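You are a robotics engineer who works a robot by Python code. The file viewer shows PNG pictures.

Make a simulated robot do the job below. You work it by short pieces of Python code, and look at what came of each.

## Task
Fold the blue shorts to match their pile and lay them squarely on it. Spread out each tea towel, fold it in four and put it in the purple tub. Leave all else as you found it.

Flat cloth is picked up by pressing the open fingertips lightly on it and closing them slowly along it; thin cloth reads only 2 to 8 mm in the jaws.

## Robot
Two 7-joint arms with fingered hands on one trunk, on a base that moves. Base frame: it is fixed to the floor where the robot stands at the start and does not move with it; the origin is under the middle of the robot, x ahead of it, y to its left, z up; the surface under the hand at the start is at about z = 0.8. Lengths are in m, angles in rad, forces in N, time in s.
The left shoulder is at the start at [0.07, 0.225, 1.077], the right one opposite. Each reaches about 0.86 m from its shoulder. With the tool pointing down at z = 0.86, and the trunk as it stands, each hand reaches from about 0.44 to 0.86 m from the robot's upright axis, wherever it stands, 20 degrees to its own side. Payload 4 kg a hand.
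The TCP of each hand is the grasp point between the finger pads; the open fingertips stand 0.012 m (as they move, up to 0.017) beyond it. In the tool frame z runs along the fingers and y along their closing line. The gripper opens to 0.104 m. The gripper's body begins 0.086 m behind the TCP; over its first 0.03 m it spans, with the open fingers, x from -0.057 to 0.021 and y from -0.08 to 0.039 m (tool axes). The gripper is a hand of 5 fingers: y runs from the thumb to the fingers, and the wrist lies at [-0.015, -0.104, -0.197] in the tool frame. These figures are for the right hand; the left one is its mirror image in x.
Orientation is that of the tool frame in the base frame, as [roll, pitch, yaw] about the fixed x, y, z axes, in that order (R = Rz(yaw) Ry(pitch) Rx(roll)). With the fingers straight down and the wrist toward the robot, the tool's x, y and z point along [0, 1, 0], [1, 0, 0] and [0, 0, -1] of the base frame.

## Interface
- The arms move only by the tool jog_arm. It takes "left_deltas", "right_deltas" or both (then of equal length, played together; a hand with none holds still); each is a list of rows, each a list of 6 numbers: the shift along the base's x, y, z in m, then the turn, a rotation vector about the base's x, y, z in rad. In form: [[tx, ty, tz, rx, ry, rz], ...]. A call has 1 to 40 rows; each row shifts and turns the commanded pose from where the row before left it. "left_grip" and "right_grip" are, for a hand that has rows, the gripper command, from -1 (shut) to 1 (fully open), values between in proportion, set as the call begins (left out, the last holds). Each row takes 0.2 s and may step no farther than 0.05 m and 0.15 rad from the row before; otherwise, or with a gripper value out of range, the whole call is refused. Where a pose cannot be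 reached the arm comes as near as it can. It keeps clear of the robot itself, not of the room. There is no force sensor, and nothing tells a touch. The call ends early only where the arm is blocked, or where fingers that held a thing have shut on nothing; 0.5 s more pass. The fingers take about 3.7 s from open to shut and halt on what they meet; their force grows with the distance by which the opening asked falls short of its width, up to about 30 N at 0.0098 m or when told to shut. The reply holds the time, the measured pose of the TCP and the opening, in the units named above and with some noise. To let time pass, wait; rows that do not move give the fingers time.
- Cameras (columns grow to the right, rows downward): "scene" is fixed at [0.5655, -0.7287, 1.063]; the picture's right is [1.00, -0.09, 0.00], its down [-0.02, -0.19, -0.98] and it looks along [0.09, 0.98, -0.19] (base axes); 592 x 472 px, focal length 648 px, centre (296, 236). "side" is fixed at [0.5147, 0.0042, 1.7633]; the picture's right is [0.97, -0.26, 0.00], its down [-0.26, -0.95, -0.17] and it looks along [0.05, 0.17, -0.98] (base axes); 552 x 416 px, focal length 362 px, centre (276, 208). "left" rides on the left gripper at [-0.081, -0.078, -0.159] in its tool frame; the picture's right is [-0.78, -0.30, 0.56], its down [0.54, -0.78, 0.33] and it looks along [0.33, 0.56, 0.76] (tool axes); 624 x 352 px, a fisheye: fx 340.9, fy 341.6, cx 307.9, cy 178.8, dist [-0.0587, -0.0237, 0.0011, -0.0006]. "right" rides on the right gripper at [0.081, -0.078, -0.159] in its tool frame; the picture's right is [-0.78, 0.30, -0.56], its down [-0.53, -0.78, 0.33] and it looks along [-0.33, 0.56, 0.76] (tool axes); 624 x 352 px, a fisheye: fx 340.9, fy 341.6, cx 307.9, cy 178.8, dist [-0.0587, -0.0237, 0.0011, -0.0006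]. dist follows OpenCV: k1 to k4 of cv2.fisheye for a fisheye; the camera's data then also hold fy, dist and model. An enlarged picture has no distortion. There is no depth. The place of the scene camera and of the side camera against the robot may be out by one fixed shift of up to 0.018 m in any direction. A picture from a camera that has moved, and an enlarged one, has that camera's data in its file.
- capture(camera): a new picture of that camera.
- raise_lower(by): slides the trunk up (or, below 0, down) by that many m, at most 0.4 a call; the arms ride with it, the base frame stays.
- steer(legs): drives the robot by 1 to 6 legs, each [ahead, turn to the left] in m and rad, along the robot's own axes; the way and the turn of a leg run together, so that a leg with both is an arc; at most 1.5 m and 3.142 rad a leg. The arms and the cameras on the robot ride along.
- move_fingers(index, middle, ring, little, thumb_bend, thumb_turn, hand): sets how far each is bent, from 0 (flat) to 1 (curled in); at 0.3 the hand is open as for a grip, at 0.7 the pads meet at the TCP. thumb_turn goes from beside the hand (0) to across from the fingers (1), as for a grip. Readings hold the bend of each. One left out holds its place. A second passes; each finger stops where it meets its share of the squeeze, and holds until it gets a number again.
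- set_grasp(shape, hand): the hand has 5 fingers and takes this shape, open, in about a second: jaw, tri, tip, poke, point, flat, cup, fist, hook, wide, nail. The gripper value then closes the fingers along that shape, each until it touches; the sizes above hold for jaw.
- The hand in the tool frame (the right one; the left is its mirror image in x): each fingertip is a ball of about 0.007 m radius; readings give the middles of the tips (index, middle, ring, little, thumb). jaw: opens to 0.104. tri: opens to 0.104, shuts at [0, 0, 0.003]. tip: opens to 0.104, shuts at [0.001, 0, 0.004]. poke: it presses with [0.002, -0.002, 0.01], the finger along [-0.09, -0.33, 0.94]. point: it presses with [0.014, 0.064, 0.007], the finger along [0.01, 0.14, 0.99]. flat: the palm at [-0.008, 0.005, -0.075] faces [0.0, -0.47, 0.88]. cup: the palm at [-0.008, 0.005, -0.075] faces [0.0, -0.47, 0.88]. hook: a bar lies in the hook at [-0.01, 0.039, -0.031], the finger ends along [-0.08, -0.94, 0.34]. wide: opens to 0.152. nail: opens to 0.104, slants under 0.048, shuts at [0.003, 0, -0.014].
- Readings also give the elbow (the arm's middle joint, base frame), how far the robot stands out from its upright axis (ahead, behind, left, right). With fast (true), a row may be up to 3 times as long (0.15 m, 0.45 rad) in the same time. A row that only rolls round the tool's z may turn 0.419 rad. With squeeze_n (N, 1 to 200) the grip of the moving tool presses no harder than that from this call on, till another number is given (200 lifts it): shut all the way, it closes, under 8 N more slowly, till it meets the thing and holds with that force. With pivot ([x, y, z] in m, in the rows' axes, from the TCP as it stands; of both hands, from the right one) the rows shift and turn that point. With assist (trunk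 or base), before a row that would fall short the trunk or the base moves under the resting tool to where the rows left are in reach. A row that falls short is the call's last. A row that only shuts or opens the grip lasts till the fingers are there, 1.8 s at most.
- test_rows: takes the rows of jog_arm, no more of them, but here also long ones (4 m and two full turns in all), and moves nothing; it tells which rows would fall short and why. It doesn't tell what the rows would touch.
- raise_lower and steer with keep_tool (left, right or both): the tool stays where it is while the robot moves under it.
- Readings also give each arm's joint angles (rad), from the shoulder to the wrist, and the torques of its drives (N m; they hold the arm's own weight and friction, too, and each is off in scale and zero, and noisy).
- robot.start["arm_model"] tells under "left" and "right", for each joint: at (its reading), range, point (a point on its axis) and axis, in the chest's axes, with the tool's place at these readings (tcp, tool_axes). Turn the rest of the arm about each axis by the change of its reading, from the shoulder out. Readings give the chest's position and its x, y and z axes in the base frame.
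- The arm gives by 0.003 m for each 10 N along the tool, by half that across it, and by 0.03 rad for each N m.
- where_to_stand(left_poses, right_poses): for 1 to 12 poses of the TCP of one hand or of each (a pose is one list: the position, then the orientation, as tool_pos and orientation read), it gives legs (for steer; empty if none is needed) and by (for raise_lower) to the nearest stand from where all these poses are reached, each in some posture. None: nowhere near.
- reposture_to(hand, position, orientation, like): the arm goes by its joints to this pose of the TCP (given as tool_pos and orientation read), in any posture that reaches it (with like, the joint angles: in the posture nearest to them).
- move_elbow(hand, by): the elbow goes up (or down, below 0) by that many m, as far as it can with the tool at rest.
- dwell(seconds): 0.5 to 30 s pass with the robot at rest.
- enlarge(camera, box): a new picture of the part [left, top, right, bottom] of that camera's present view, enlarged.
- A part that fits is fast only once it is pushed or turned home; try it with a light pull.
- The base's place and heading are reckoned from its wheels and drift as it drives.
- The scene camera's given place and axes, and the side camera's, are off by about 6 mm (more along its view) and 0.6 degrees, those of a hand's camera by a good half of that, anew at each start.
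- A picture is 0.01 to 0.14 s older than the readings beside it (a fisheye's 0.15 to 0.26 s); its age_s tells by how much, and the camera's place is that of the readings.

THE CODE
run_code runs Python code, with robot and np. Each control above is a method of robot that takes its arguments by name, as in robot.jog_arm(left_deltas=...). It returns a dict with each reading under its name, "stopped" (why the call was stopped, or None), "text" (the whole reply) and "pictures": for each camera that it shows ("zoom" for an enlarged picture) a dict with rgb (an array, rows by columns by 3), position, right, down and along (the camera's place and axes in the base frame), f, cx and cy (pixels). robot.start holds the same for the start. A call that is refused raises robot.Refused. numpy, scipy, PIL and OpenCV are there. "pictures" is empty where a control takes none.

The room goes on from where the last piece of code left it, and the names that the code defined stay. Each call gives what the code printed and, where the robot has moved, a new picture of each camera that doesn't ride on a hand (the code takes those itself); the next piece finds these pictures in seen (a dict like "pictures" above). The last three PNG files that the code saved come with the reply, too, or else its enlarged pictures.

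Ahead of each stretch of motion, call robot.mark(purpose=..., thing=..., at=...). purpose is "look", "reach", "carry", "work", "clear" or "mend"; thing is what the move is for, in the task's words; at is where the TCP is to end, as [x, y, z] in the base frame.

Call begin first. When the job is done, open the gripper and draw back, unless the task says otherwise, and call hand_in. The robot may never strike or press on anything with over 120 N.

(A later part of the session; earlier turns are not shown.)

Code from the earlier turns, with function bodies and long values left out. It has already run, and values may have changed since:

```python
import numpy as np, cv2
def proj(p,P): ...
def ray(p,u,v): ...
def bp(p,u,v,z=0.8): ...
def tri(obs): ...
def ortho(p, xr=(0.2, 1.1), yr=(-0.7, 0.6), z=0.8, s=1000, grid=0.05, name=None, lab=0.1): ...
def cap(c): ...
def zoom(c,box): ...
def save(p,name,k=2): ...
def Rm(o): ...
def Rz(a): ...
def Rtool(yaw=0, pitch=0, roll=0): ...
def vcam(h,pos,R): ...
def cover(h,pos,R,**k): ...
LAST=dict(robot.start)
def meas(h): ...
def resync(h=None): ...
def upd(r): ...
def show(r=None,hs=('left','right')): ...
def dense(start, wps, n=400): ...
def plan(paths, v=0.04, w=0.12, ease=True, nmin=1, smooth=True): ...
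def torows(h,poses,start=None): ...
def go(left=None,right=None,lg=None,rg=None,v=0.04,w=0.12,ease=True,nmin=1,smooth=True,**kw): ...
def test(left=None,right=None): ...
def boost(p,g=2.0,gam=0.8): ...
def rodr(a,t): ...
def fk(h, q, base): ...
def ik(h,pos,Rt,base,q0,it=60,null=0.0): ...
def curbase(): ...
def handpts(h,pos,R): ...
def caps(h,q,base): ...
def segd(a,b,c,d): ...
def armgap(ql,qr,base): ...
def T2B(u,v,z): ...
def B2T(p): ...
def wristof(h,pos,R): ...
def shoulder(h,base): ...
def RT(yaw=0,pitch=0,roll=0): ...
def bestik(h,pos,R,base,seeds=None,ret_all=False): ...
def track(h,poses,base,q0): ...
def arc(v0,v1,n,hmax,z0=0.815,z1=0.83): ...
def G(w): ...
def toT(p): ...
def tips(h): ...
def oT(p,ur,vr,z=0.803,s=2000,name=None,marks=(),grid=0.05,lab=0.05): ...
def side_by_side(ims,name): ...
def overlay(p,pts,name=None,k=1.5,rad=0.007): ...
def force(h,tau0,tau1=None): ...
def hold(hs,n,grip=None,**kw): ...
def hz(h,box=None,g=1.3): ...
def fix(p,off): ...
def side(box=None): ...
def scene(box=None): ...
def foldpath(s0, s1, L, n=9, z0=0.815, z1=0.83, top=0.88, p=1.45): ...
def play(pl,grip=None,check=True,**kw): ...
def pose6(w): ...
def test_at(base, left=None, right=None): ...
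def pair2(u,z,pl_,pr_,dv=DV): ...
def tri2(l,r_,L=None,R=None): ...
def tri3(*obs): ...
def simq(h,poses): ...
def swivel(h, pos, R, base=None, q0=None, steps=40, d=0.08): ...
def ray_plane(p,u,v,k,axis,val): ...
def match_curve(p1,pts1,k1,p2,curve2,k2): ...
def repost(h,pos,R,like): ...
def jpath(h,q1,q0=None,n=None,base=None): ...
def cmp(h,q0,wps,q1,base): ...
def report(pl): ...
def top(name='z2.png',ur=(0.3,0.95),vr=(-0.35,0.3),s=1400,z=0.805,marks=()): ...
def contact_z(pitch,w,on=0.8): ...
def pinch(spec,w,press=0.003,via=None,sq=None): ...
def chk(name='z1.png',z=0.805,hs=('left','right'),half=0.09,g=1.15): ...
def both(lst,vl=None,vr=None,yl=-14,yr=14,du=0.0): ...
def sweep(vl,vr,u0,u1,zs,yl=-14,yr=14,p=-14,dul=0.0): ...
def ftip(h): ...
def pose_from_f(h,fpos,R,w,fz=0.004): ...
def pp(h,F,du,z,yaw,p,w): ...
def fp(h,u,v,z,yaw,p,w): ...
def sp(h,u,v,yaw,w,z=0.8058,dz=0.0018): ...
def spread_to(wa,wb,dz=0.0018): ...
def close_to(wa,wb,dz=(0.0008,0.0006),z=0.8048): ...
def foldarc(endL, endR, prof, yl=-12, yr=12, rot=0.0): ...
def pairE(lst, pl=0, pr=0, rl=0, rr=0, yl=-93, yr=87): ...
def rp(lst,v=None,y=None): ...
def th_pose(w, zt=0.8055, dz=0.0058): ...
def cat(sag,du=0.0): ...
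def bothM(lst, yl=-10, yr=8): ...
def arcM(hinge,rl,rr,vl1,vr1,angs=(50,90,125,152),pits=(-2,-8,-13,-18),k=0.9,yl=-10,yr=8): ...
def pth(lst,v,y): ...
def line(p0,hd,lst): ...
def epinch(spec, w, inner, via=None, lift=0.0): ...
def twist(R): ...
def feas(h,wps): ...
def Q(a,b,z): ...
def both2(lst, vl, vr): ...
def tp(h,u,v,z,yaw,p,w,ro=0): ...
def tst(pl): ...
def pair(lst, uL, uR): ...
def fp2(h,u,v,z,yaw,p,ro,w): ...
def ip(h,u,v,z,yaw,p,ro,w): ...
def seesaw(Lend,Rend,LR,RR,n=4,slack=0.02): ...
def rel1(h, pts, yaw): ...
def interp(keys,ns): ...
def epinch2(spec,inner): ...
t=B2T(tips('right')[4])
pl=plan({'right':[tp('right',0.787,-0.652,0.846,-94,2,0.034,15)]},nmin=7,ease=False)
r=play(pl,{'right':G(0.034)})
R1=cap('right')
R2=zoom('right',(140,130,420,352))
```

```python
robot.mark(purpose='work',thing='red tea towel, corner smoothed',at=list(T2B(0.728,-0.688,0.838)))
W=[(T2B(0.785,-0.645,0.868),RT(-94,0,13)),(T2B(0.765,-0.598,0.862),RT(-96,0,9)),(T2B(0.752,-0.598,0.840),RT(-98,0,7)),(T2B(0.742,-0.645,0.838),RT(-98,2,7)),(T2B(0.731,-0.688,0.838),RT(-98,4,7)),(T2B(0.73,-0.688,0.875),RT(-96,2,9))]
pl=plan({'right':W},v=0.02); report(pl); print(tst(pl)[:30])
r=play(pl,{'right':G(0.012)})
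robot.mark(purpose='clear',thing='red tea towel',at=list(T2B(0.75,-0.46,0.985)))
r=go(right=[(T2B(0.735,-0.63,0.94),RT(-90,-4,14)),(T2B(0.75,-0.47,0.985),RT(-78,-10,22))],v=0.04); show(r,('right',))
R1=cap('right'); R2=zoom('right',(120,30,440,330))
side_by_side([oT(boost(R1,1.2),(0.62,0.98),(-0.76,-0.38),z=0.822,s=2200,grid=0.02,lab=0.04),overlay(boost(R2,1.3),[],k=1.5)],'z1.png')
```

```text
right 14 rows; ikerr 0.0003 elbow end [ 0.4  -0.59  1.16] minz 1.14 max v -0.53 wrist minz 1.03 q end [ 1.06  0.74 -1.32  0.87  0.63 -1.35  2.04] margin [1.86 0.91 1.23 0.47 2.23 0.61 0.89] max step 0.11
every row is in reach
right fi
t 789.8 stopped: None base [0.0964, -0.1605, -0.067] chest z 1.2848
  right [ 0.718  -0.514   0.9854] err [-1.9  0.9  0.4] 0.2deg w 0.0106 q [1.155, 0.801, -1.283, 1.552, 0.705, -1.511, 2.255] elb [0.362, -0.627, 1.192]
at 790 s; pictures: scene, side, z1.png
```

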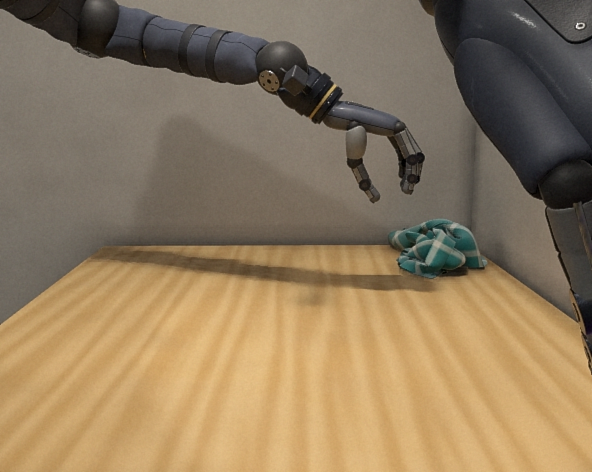

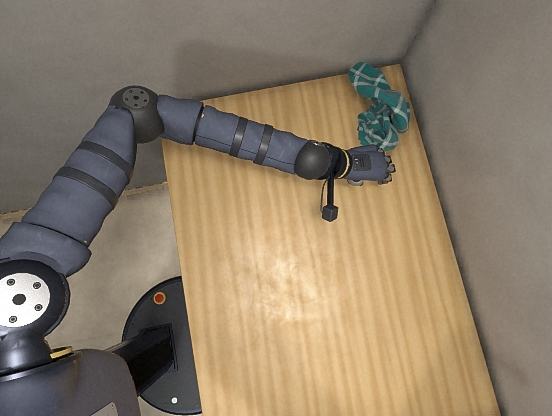

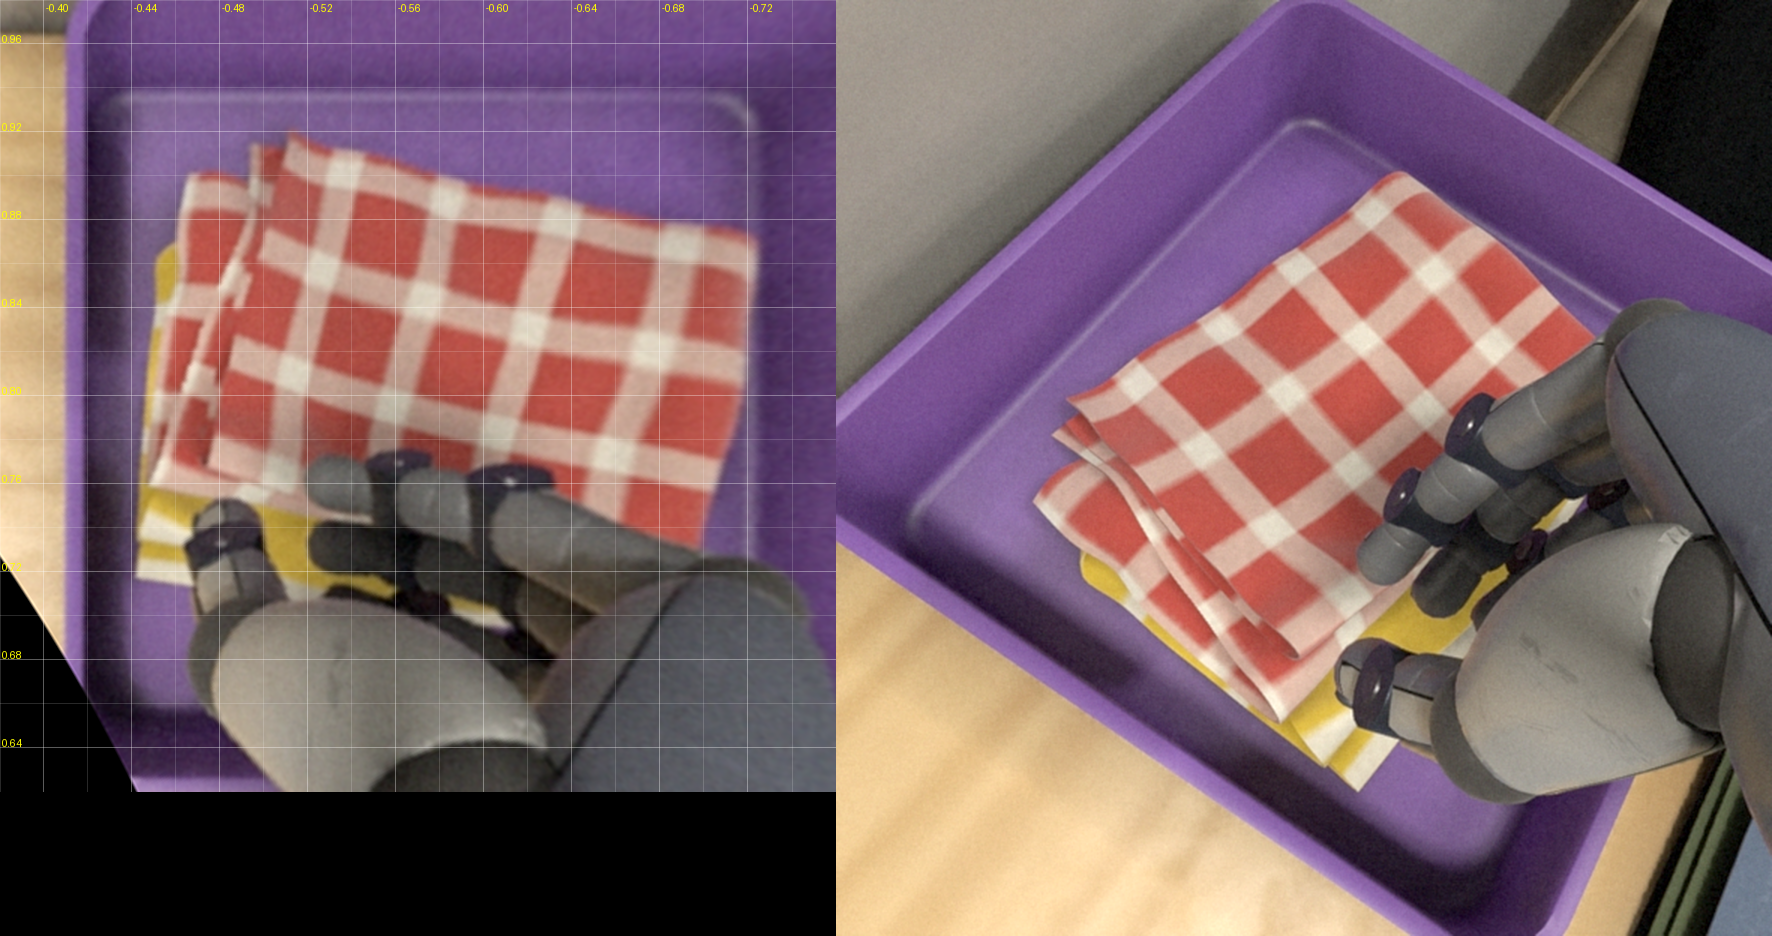

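```python
Ra=R2
robot.mark(purpose='work',thing='red tea towel, upper half evened',at=list(T2B(0.85,-0.50,0.83)))
pl=plan({'right':[(T2B(0.79,-0.60,0.94),RT(-88,-8,20))]},v=0.04); report(pl)
r=play(pl)
Rb=zoom('right',(90,90,400,352))
side_by_side([overlay(boost(Ra,1.3),[],k=1.5),overlay(boost(Rb,1.3),[],k=1.5)],'z1.png')
```

```text
right 5 rows; ikerr 0.0 elbow end [ 0.41 -0.59  1.19] minz 1.19 max v -0.59 wrist minz 1.13 q end [ 1.15  0.76 -1.29  1.08  0.71 -1.3   2.1 ] margin [1.82 1.16 1.28 1.02 2.15 0.53 0.77] max step 0.13
at 791 s; pictures: scene, side, z1.png
```

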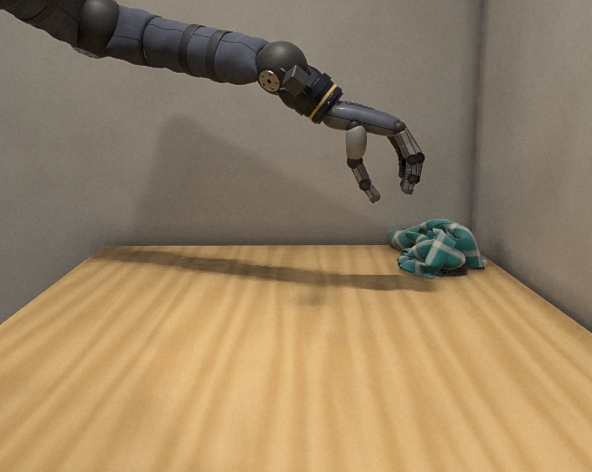

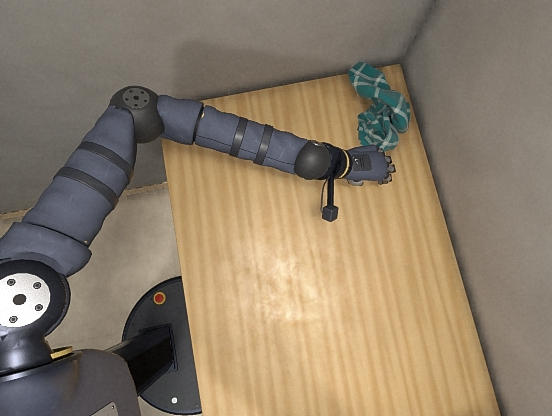

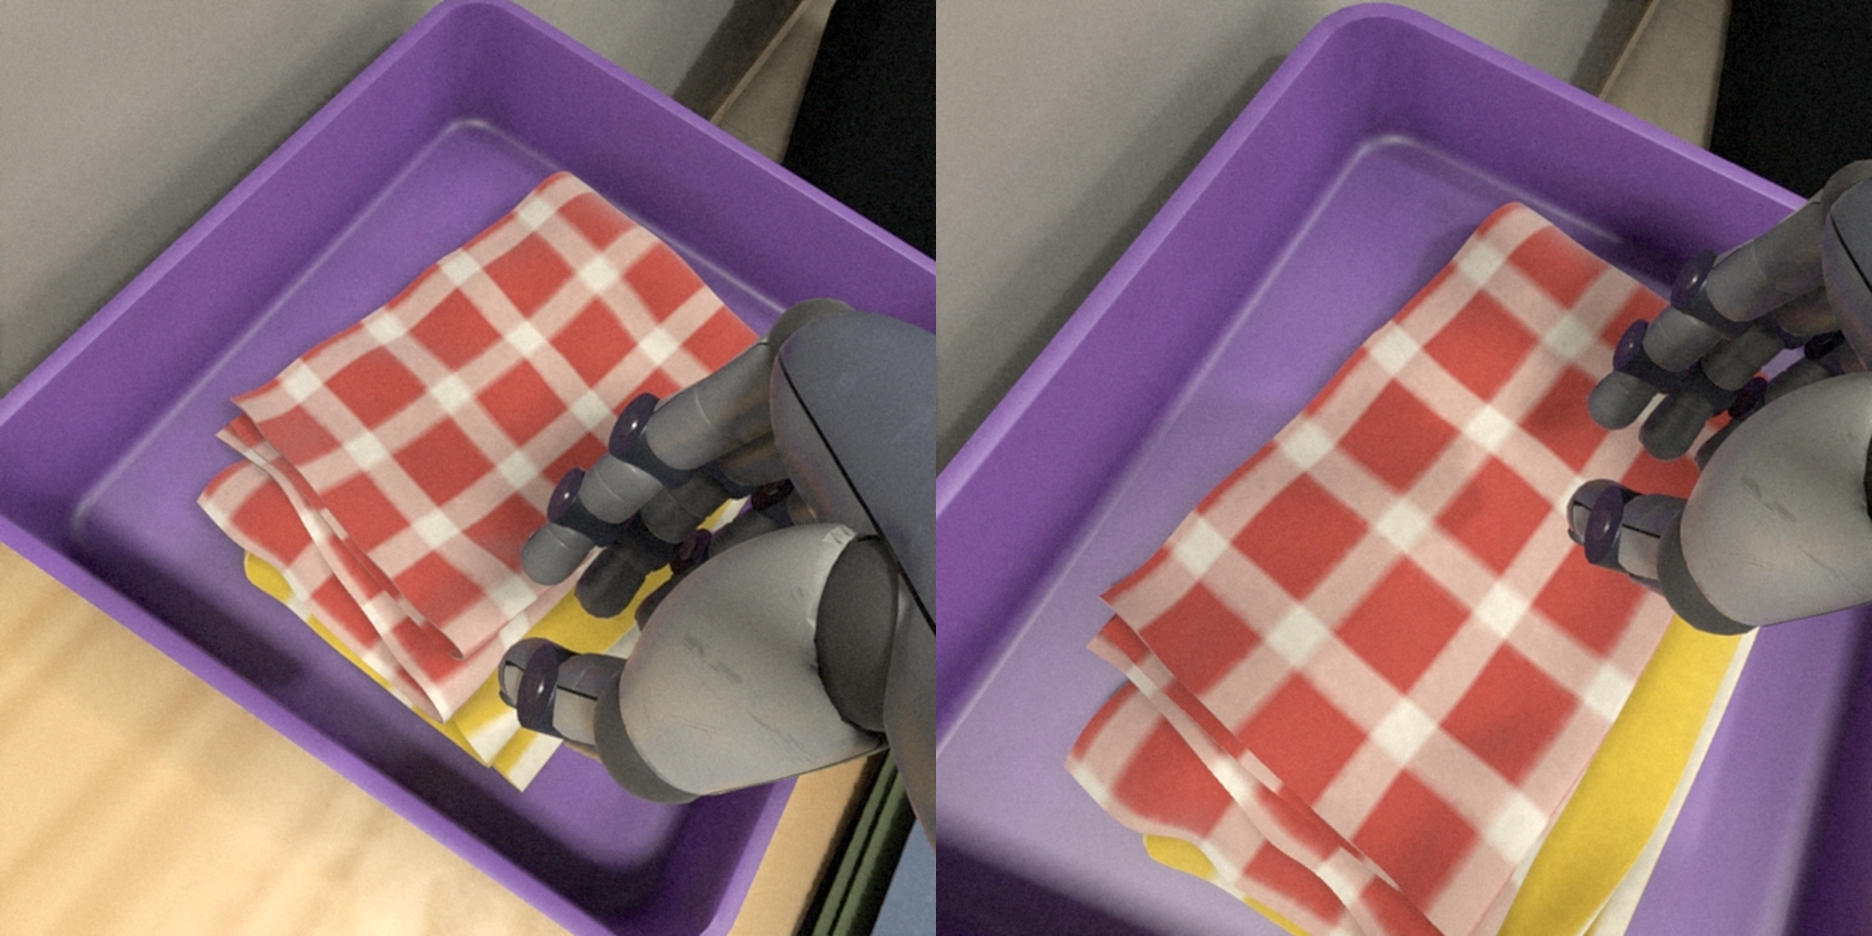

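```python
P={'corner1':((231,399),(1100,596)),'corner2':((216,435),(1087,646)),'corner3':((198,499),(1066,764)),
'r1a':((299,383),(1201,545)),'r1b':((384,328),(1304,445)),'r1c':((461,270),(1391,351)),'r1d':((537,211),(1479,266)),
'r2a':((366,450),(1298,635)),'r2b':((450,395),(1404,523)),'r2c':((523,338),(1490,424)),'r2d':((598,273),(1569,337)),
'r3a':((435,530),(1407,735)),'r3b':((517,470),(1501,606)),'r4a':((513,597),(1519,829)),'edge':((563,172),(1513,203))}
for k,(a,b) in P.items(): print(k,tri3((Ra,*a,1.5),(Rb,b[0]-936,b[1],1.5)))
```

```text
corner1 (array([ 0.925, -0.514,  0.813]), array([0.0001, 0.0001]))
corner2 (array([ 0.922, -0.498,  0.805]), array([0., 0.]))
corner3 (array([ 0.903, -0.468,  0.815]), array([0.0003, 0.0003]))
r1a (array([ 0.907, -0.54 ,  0.807]), array([0.0006, 0.0006]))
r1b (array([ 0.892, -0.587,  0.813]), array([0., 0.]))
r1c (array([ 0.879, -0.633,  0.823]), array([0.0008, 0.0008]))
r1d (array([ 0.862, -0.676,  0.841]), array([0.0003, 0.0003]))
r2a (array([ 0.858, -0.527,  0.819]), array([0.0002, 0.0002]))
r2b (array([ 0.844, -0.576,  0.814]), array([0.0005, 0.0005]))
r2c (array([ 0.832, -0.624,  0.815]), array([0.001, 0.001]))
r2d (array([ 0.817, -0.663,  0.841]), array([0.0004, 0.0004]))
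r3a (array([ 0.809, -0.513,  0.822]), array([0.0007, 0.0007]))
r3b (array([ 0.796, -0.563,  0.81 ]), array([0.0002, 0.0002]))
r4a (array([ 0.763, -0.503,  0.837]), array([0.0003, 0.0003]))
edge (array([ 0.865, -0.712,  0.835]), array([0.0014, 0.0014]))
at 791 s; pictures: none, as the robot has not moved
```

```python
def th(u,v,z,yaw,p): return tp('right',u,v,z,yaw,p,0.011)
W=[th(0.80,-0.655,0.90,-50,15),th(0.815,-0.678,0.862,-32,29),th(0.817,-0.676,0.837,-30,30),th(0.826,-0.642,0.826,-28,32),th(0.832,-0.618,0.823,-26,33)]
pl=plan({'right':W},v=0.018,w=0.14); report(pl); print(tst(pl))
print([B2T(p[0]).round(3) for p in W])
```

```text
right 15 rows; ikerr 0.0002 elbow end [ 0.4  -0.55  1.12] minz 1.12 max v -0.55 wrist minz 0.94 q end [ 0.93  0.61 -1.51  0.69 -0.44 -0.54  2.16] margin [1.81 1.01 1.02 0.64 2.18 0.72 0.84] max step 0.22
every row is in reach
right fingertips at the last pose, as now bent (base frame): [[0.813, -0.673, 0.837], [0.804, -0.688, 0.837], [0.795, -0.702, 0.841], [0.783, -0.712, 0.851], [0.79, -0.667, 0.823]]
[array([ 0.807, -0.664,  0.906]), array([ 0.823, -0.683,  0.871]), array([ 0.825, -0.681,  0.846]), array([ 0.834, -0.646,  0.835]), array([ 0.84 , -0.622,  0.832])]
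at 791 s; pictures: scene, side
```

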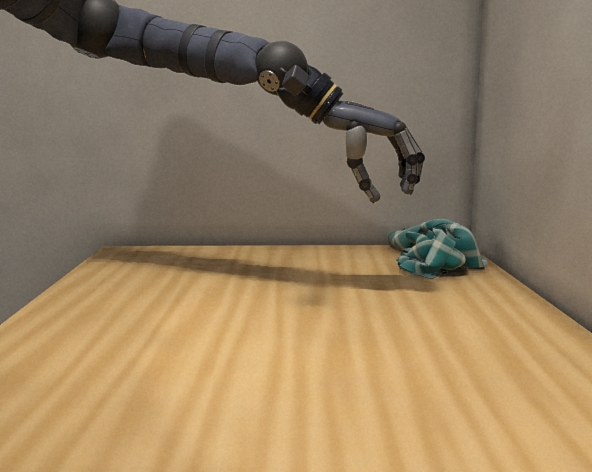

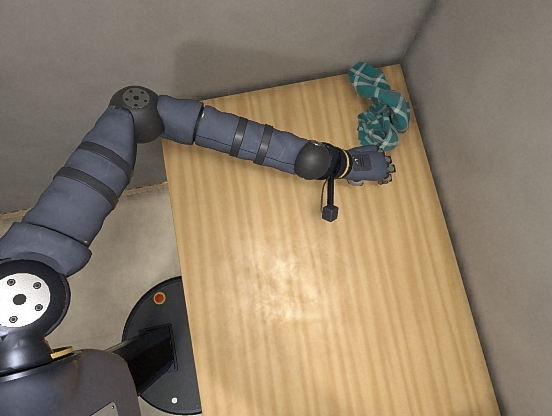

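```python
W=[th(0.80,-0.65,0.90,-50,15),th(0.815,-0.671,0.862,-32,29),th(0.817,-0.670,0.836,-30,30),th(0.826,-0.640,0.826,-28,32),th(0.832,-0.618,0.823,-26,33)]
r=play(plan({'right':W},v=0.018,w=0.14)); show(r,('right',))
R1=cap('right'); 
side_by_side([oT(boost(R1,1.2),(0.70,0.98),(-0.76,-0.42),z=0.815,s=2000,grid=0.02,lab=0.04,marks=[(0.925,-0.514),(0.922,-0.498),(0.903,-0.468),(0.858,-0.527),(0.844,-0.576),(0.907,-0.54),(0.892,-0.587)]),overlay(boost(R1,1.3),[],k=2)],'z1.png')
```

```text
t 794.6 stopped: None base [0.0964, -0.1605, -0.067] chest z 1.2845
  right [ 0.7982 -0.6723  0.833 ] err [-2.2 -0.3  0.7] 0.4deg w 0.011 q [0.939, 0.621, -1.527, 0.707, -0.415, -0.546, 2.155] elb [0.367, -0.58, 1.12]
at 795 s; pictures: scene, side, z1.png
```

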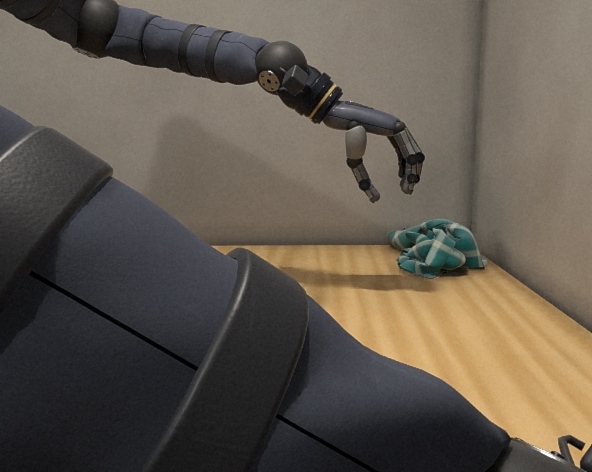

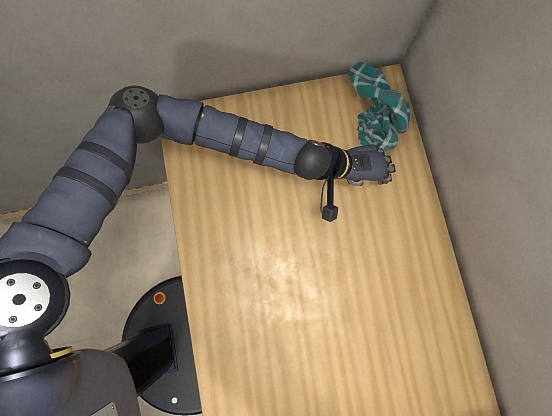

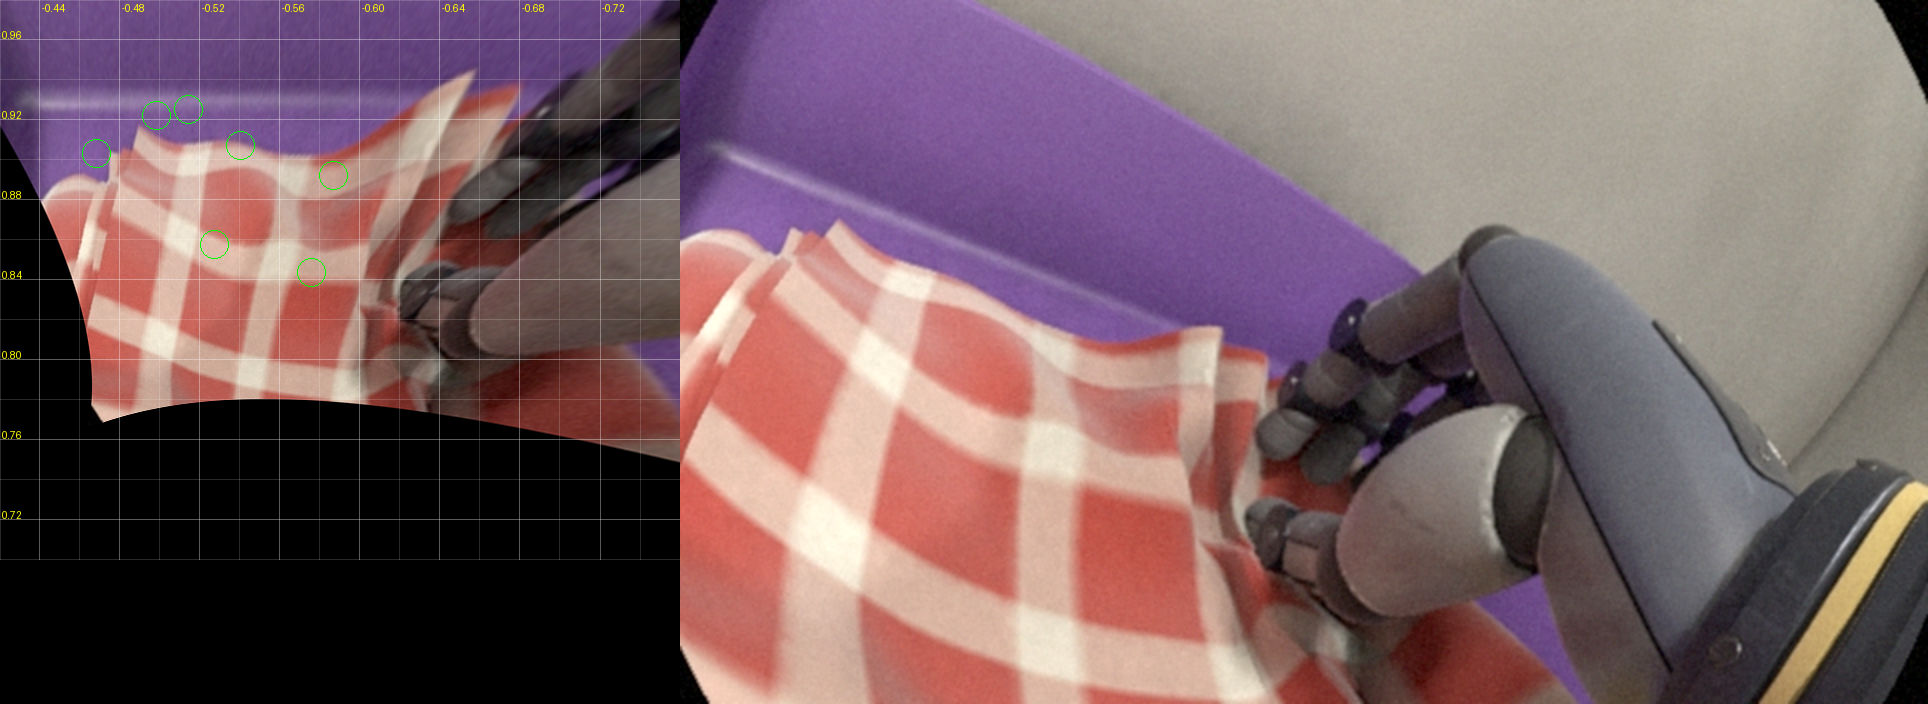

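```python
W=[th(0.825,-0.646,0.824,-28,32),th(0.824,-0.650,0.865,-30,30),(T2B(0.79,-0.61,0.925),RT(-60,10,12)),(T2B(0.775,-0.55,0.965),RT(-82,-8,20))]
pl=plan({'right':W[:2]},v=0.012,w=0.14); r=play(pl)
robot.mark(purpose='clear',thing='red tea towel',at=list(W[-1][0]))
r=play(plan({'right':W[2:]},v=0.035,w=0.14)); show(r,('right',))
R1=cap('right'); Rc=zoom('right',(100,50,420,352))
side_by_side([oT(boost(R1,1.2),(0.62,0.98),(-0.76,-0.38),z=0.818,s=2200,grid=0.02,lab=0.04),overlay(boost(Rc,1.3),[],k=1.5)],'z1.png')
```

```text
t 798.7 stopped: None base [0.0964, -0.1605, -0.067] chest z 1.2839
  right [ 0.7387 -0.5959  0.9658] err [-1.3  0.4  0.8] 0.3deg w 0.013 q [1.14, 0.808, -1.255, 1.312, 0.696, -1.401, 2.11] elb [0.359, -0.629, 1.189]
at 799 s; pictures: scene, side, z1.png
```

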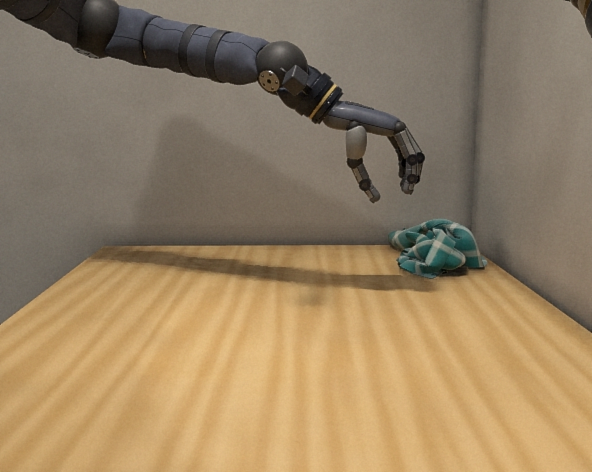

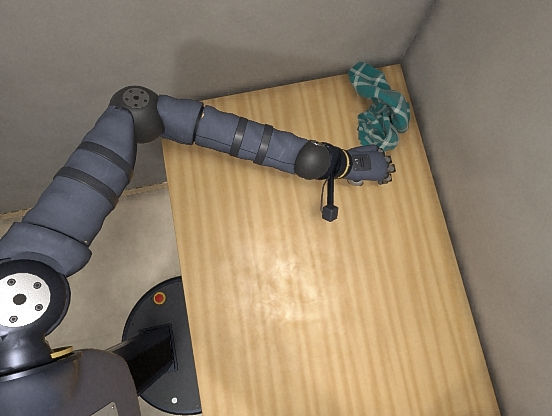

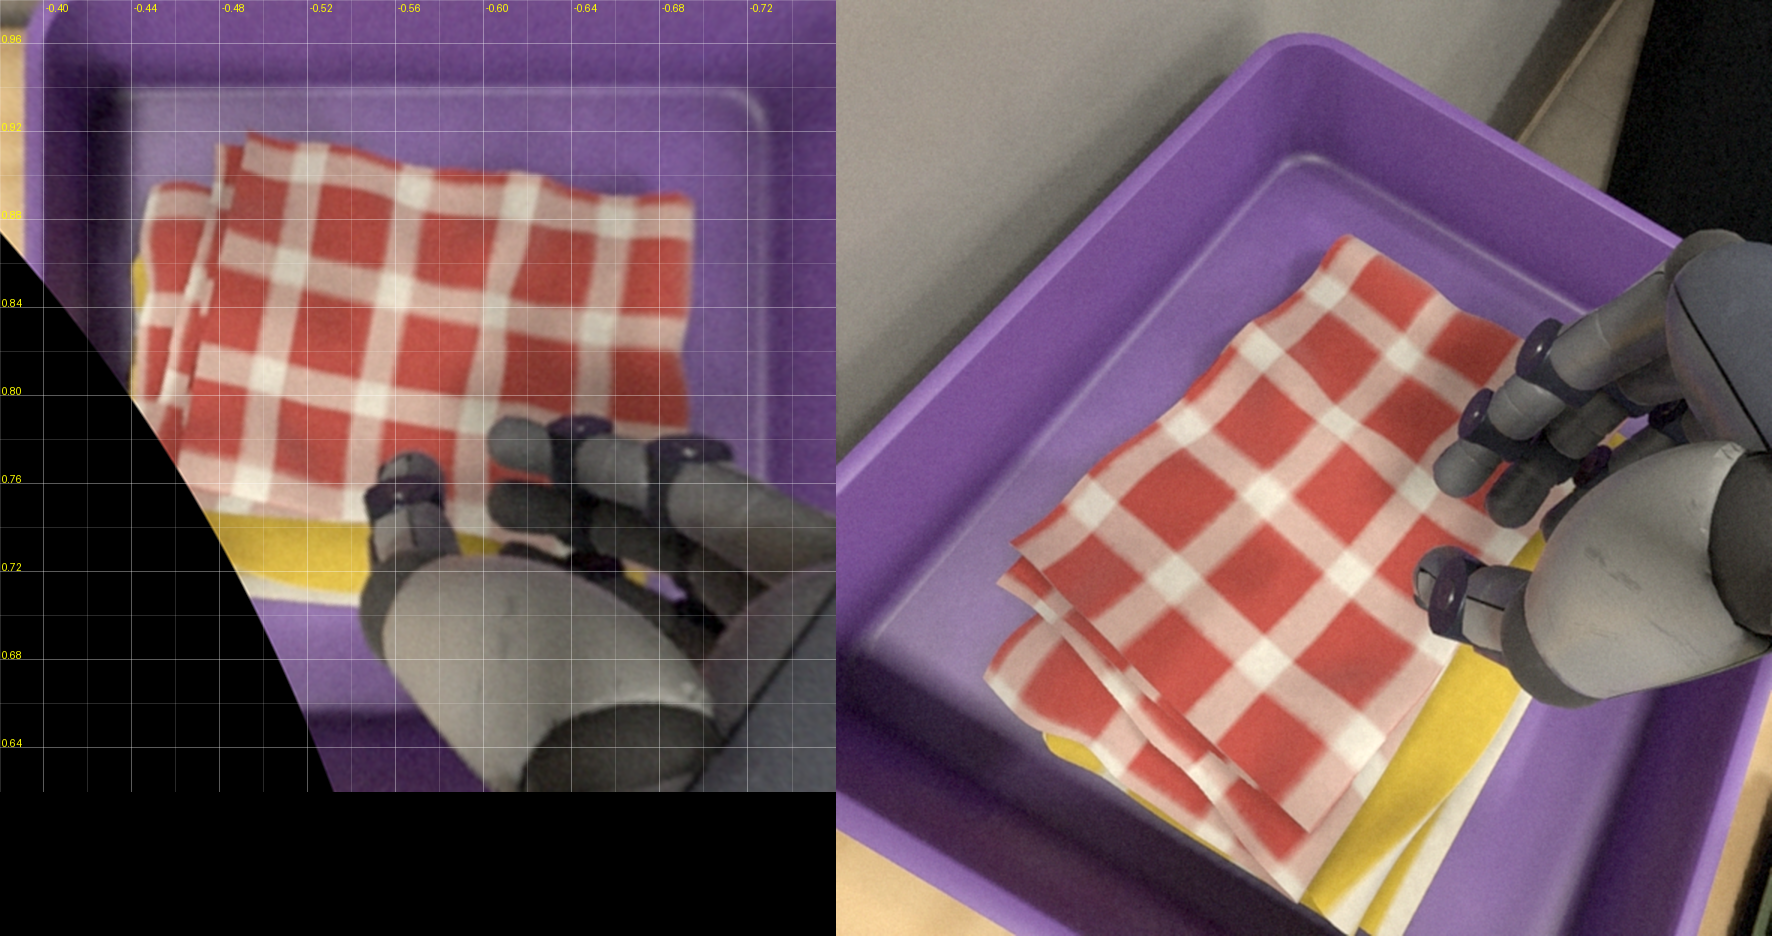

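```python
robot.mark(purpose='reach',thing='red tea towel, corner of the upper half',at=list(T2B(0.76,-0.487,0.835)))
r=go(right=[(T2B(0.765,-0.495,0.895),RT(-12,6,0))],rg=G(0.04),v=0.035,w=0.14); show(r,('right',))
Rd=zoom('right',(110,150,350,352))
side_by_side([overlay(boost(Rc,1.3),[],k=1.5),overlay(boost(Rd,1.3),[],k=1.5)],'z1.png')
```

```text
t 801.4 stopped: None base [0.0964, -0.1605, -0.067] chest z 1.2844
  right [ 0.7309 -0.5401  0.895 ] err [-2.5  0.7  0. ] 0.3deg w 0.0392 q [1.131, 0.874, -1.531, 1.398, 0.606, -0.785, 1.182] elb [0.342, -0.643, 1.188]
at 801 s; pictures: scene, side, z1.png
```

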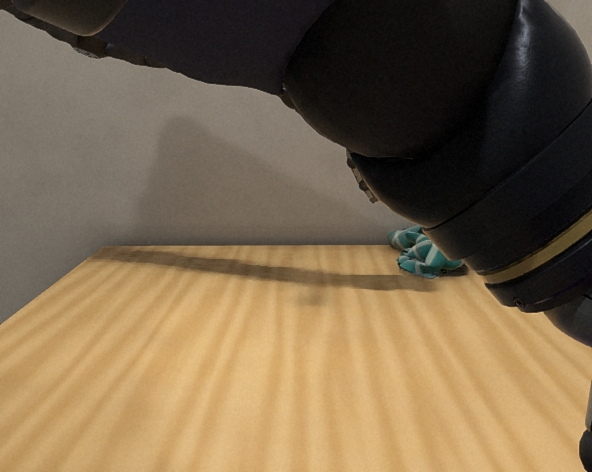

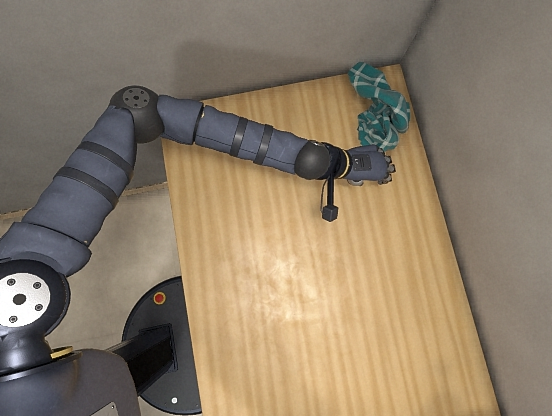

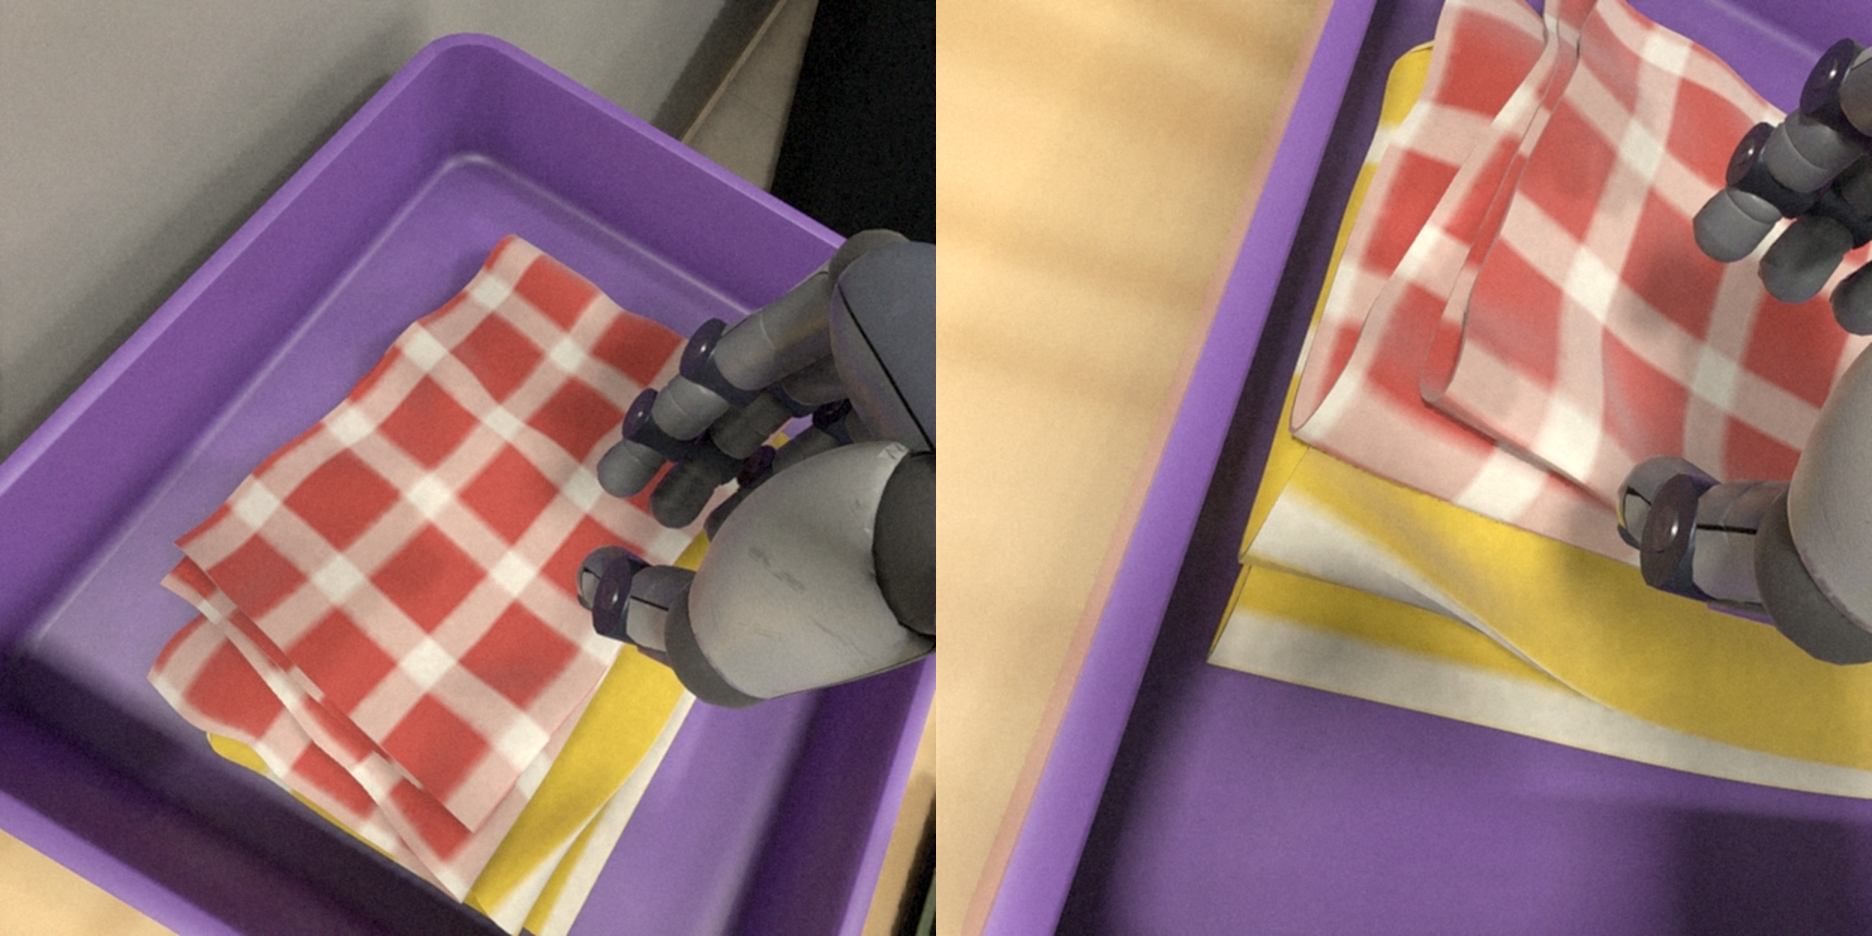

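```python
P={'top corner':((472,830),(1438,398)),'low corner':((462,901),(1295,433)),'r4a':((523,748),(1568,440)),'r3a':((428,665),(1588,280)),'r3b':((512,573),(1717,375)),'r2a':((337,580),(1641,147)),'low cross':((535,775),(1500,495)),'yel':((510,932),(1241,559))}
for k,(a,b) in P.items(): print(k,tri3((Rc,*a,1.5),(Rd,b[0]-936,b[1],1.5)))
```

```text
top corner (array([ 0.762, -0.463,  0.834]), array([0.0011, 0.0011]))
low corner (array([ 0.752, -0.44 ,  0.817]), array([0.0006, 0.0006]))
r4a (array([ 0.76 , -0.494,  0.837]), array([0.0011, 0.0011]))
r3a (array([ 0.808, -0.501,  0.82 ]), array([0.0002, 0.0002]))
r3b (array([ 0.798, -0.55 ,  0.812]), array([0.0005, 0.0005]))
r2a (array([ 0.858, -0.511,  0.819]), array([0.0003, 0.0003]))
low cross (array([ 0.749, -0.487,  0.819]), array([0.001, 0.001]))
yel (array([ 0.728, -0.438,  0.807]), array([0.0019, 0.0019]))
at 801 s; pictures: none, as the robot has not moved
```

```python
Rg=RT(-10,0,0)
r=go(right=[(T2B(0.768,-0.493,0.85),Rg),(T2B(0.768,-0.493,0.8305),Rg)],v=0.02)
r=play({'right':[(T2B(0.768,-0.493,0.8305),Rg)]*7},{'right':-1},check=False); print(np.array(LAST['right_fingertips'])[:,1])
r=go(right=[(T2B(0.764,-0.488,0.843),Rg)],v=0.008); show(r,('right',)); print(np.array(LAST['right_fingertips'])[:,1])
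Re=zoom('right',(130,150,370,352)); overlay(boost(Re,1.4),[],'z1.png',k=1.7)
```

```text
[ 0.0032  0.0023 -0.0006  0.0006 -0.0089]
t 807.2 stopped: None base [0.0964, -0.1605, -0.067] chest z 1.2856
  right [ 0.731  -0.5332  0.8432] err [-1.8  0.5  0.2] 0.3deg w 0.0 q [1.101, 0.77, -1.574, 1.206, 0.759, -0.702, 1.037] elb [0.361, -0.619, 1.172]
[ 0.0032  0.0023 -0.0006  0.0006 -0.0089]
at 807 s; pictures: scene, side, z1.png
```

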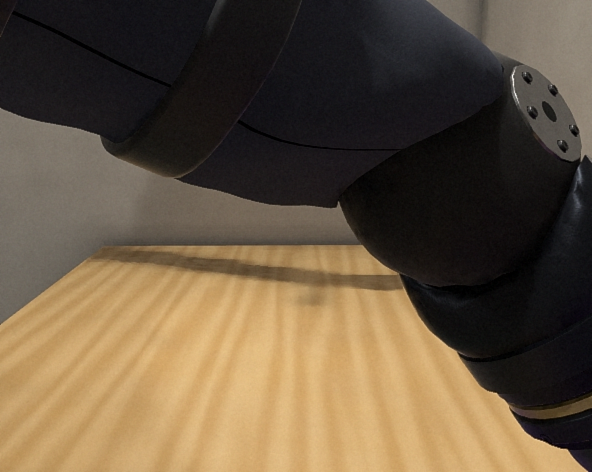

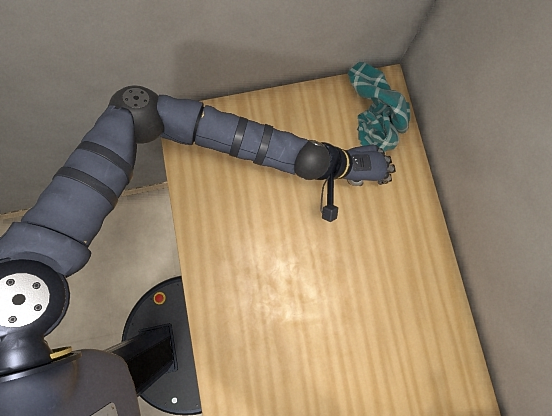

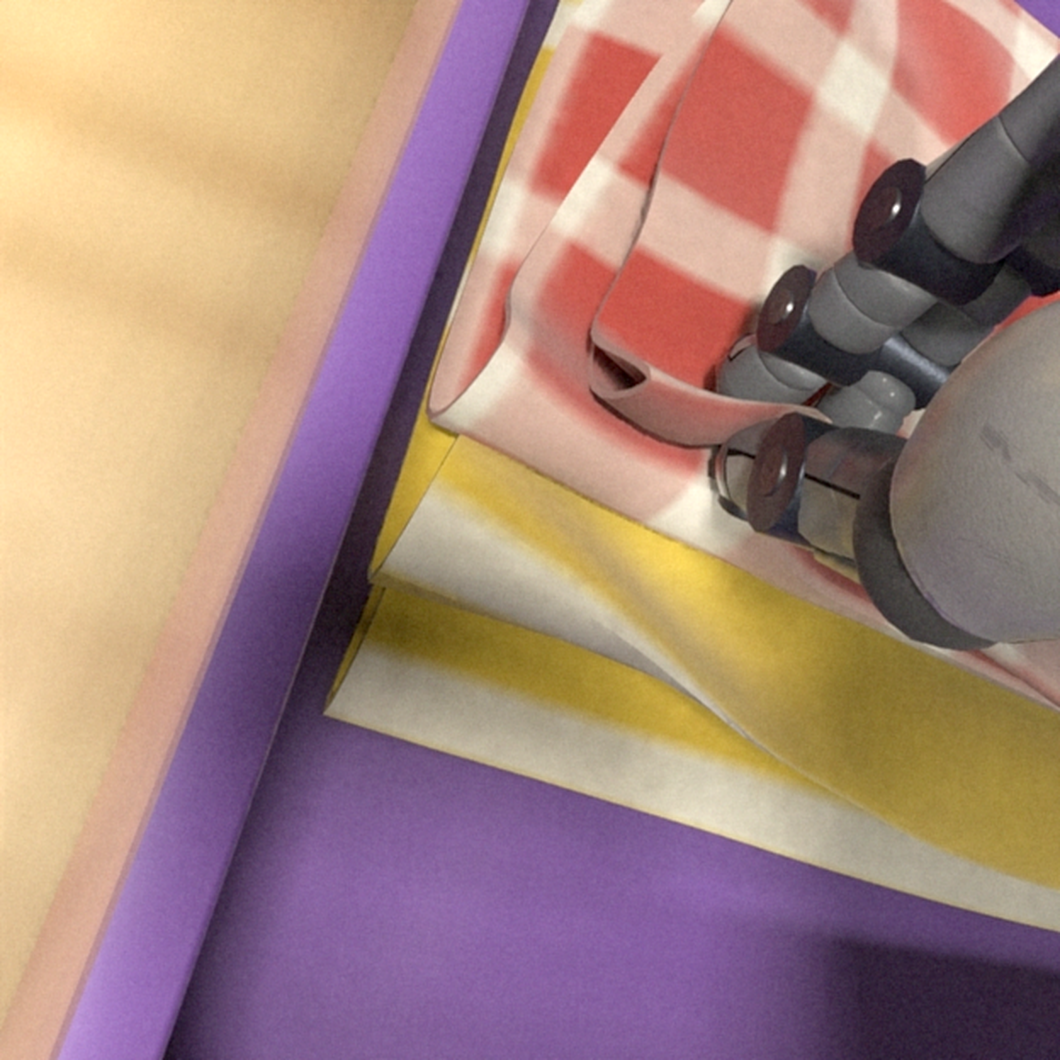

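```python
robot.mark(purpose='work',thing='red tea towel, upper half evened',at=list(T2B(0.748,-0.466,0.838)))
r=go(right=[(T2B(0.747,-0.468,0.847),RT(-6,0,0))],v=0.008); show(r,('right',)); print(np.array(LAST['right_fingertips'])[:,1])
Re=zoom('right',(120,60,400,340)); R1=cap('right')
side_by_side([oT(boost(R1,1.2),(0.68,0.96),(-0.62,-0.38),z=0.818,s=3000,grid=0.01,lab=0.02),overlay(boost(Re,1.4),[],k=1.7)],'z1.png')
```

```text
t 808.5 stopped: None base [0.0964, -0.1605, -0.067] chest z 1.2856
  right [ 0.7151 -0.5121  0.8476] err [-1.9  0.6  0.6] 0.5deg w 0.0 q [1.094, 0.806, -1.573, 1.318, 0.719, -0.721, 1.047] elb [0.353, -0.627, 1.174]
[ 0.0032  0.0023 -0.0006  0.0006 -0.0089]
at 809 s; pictures: scene, side, z1.png
```

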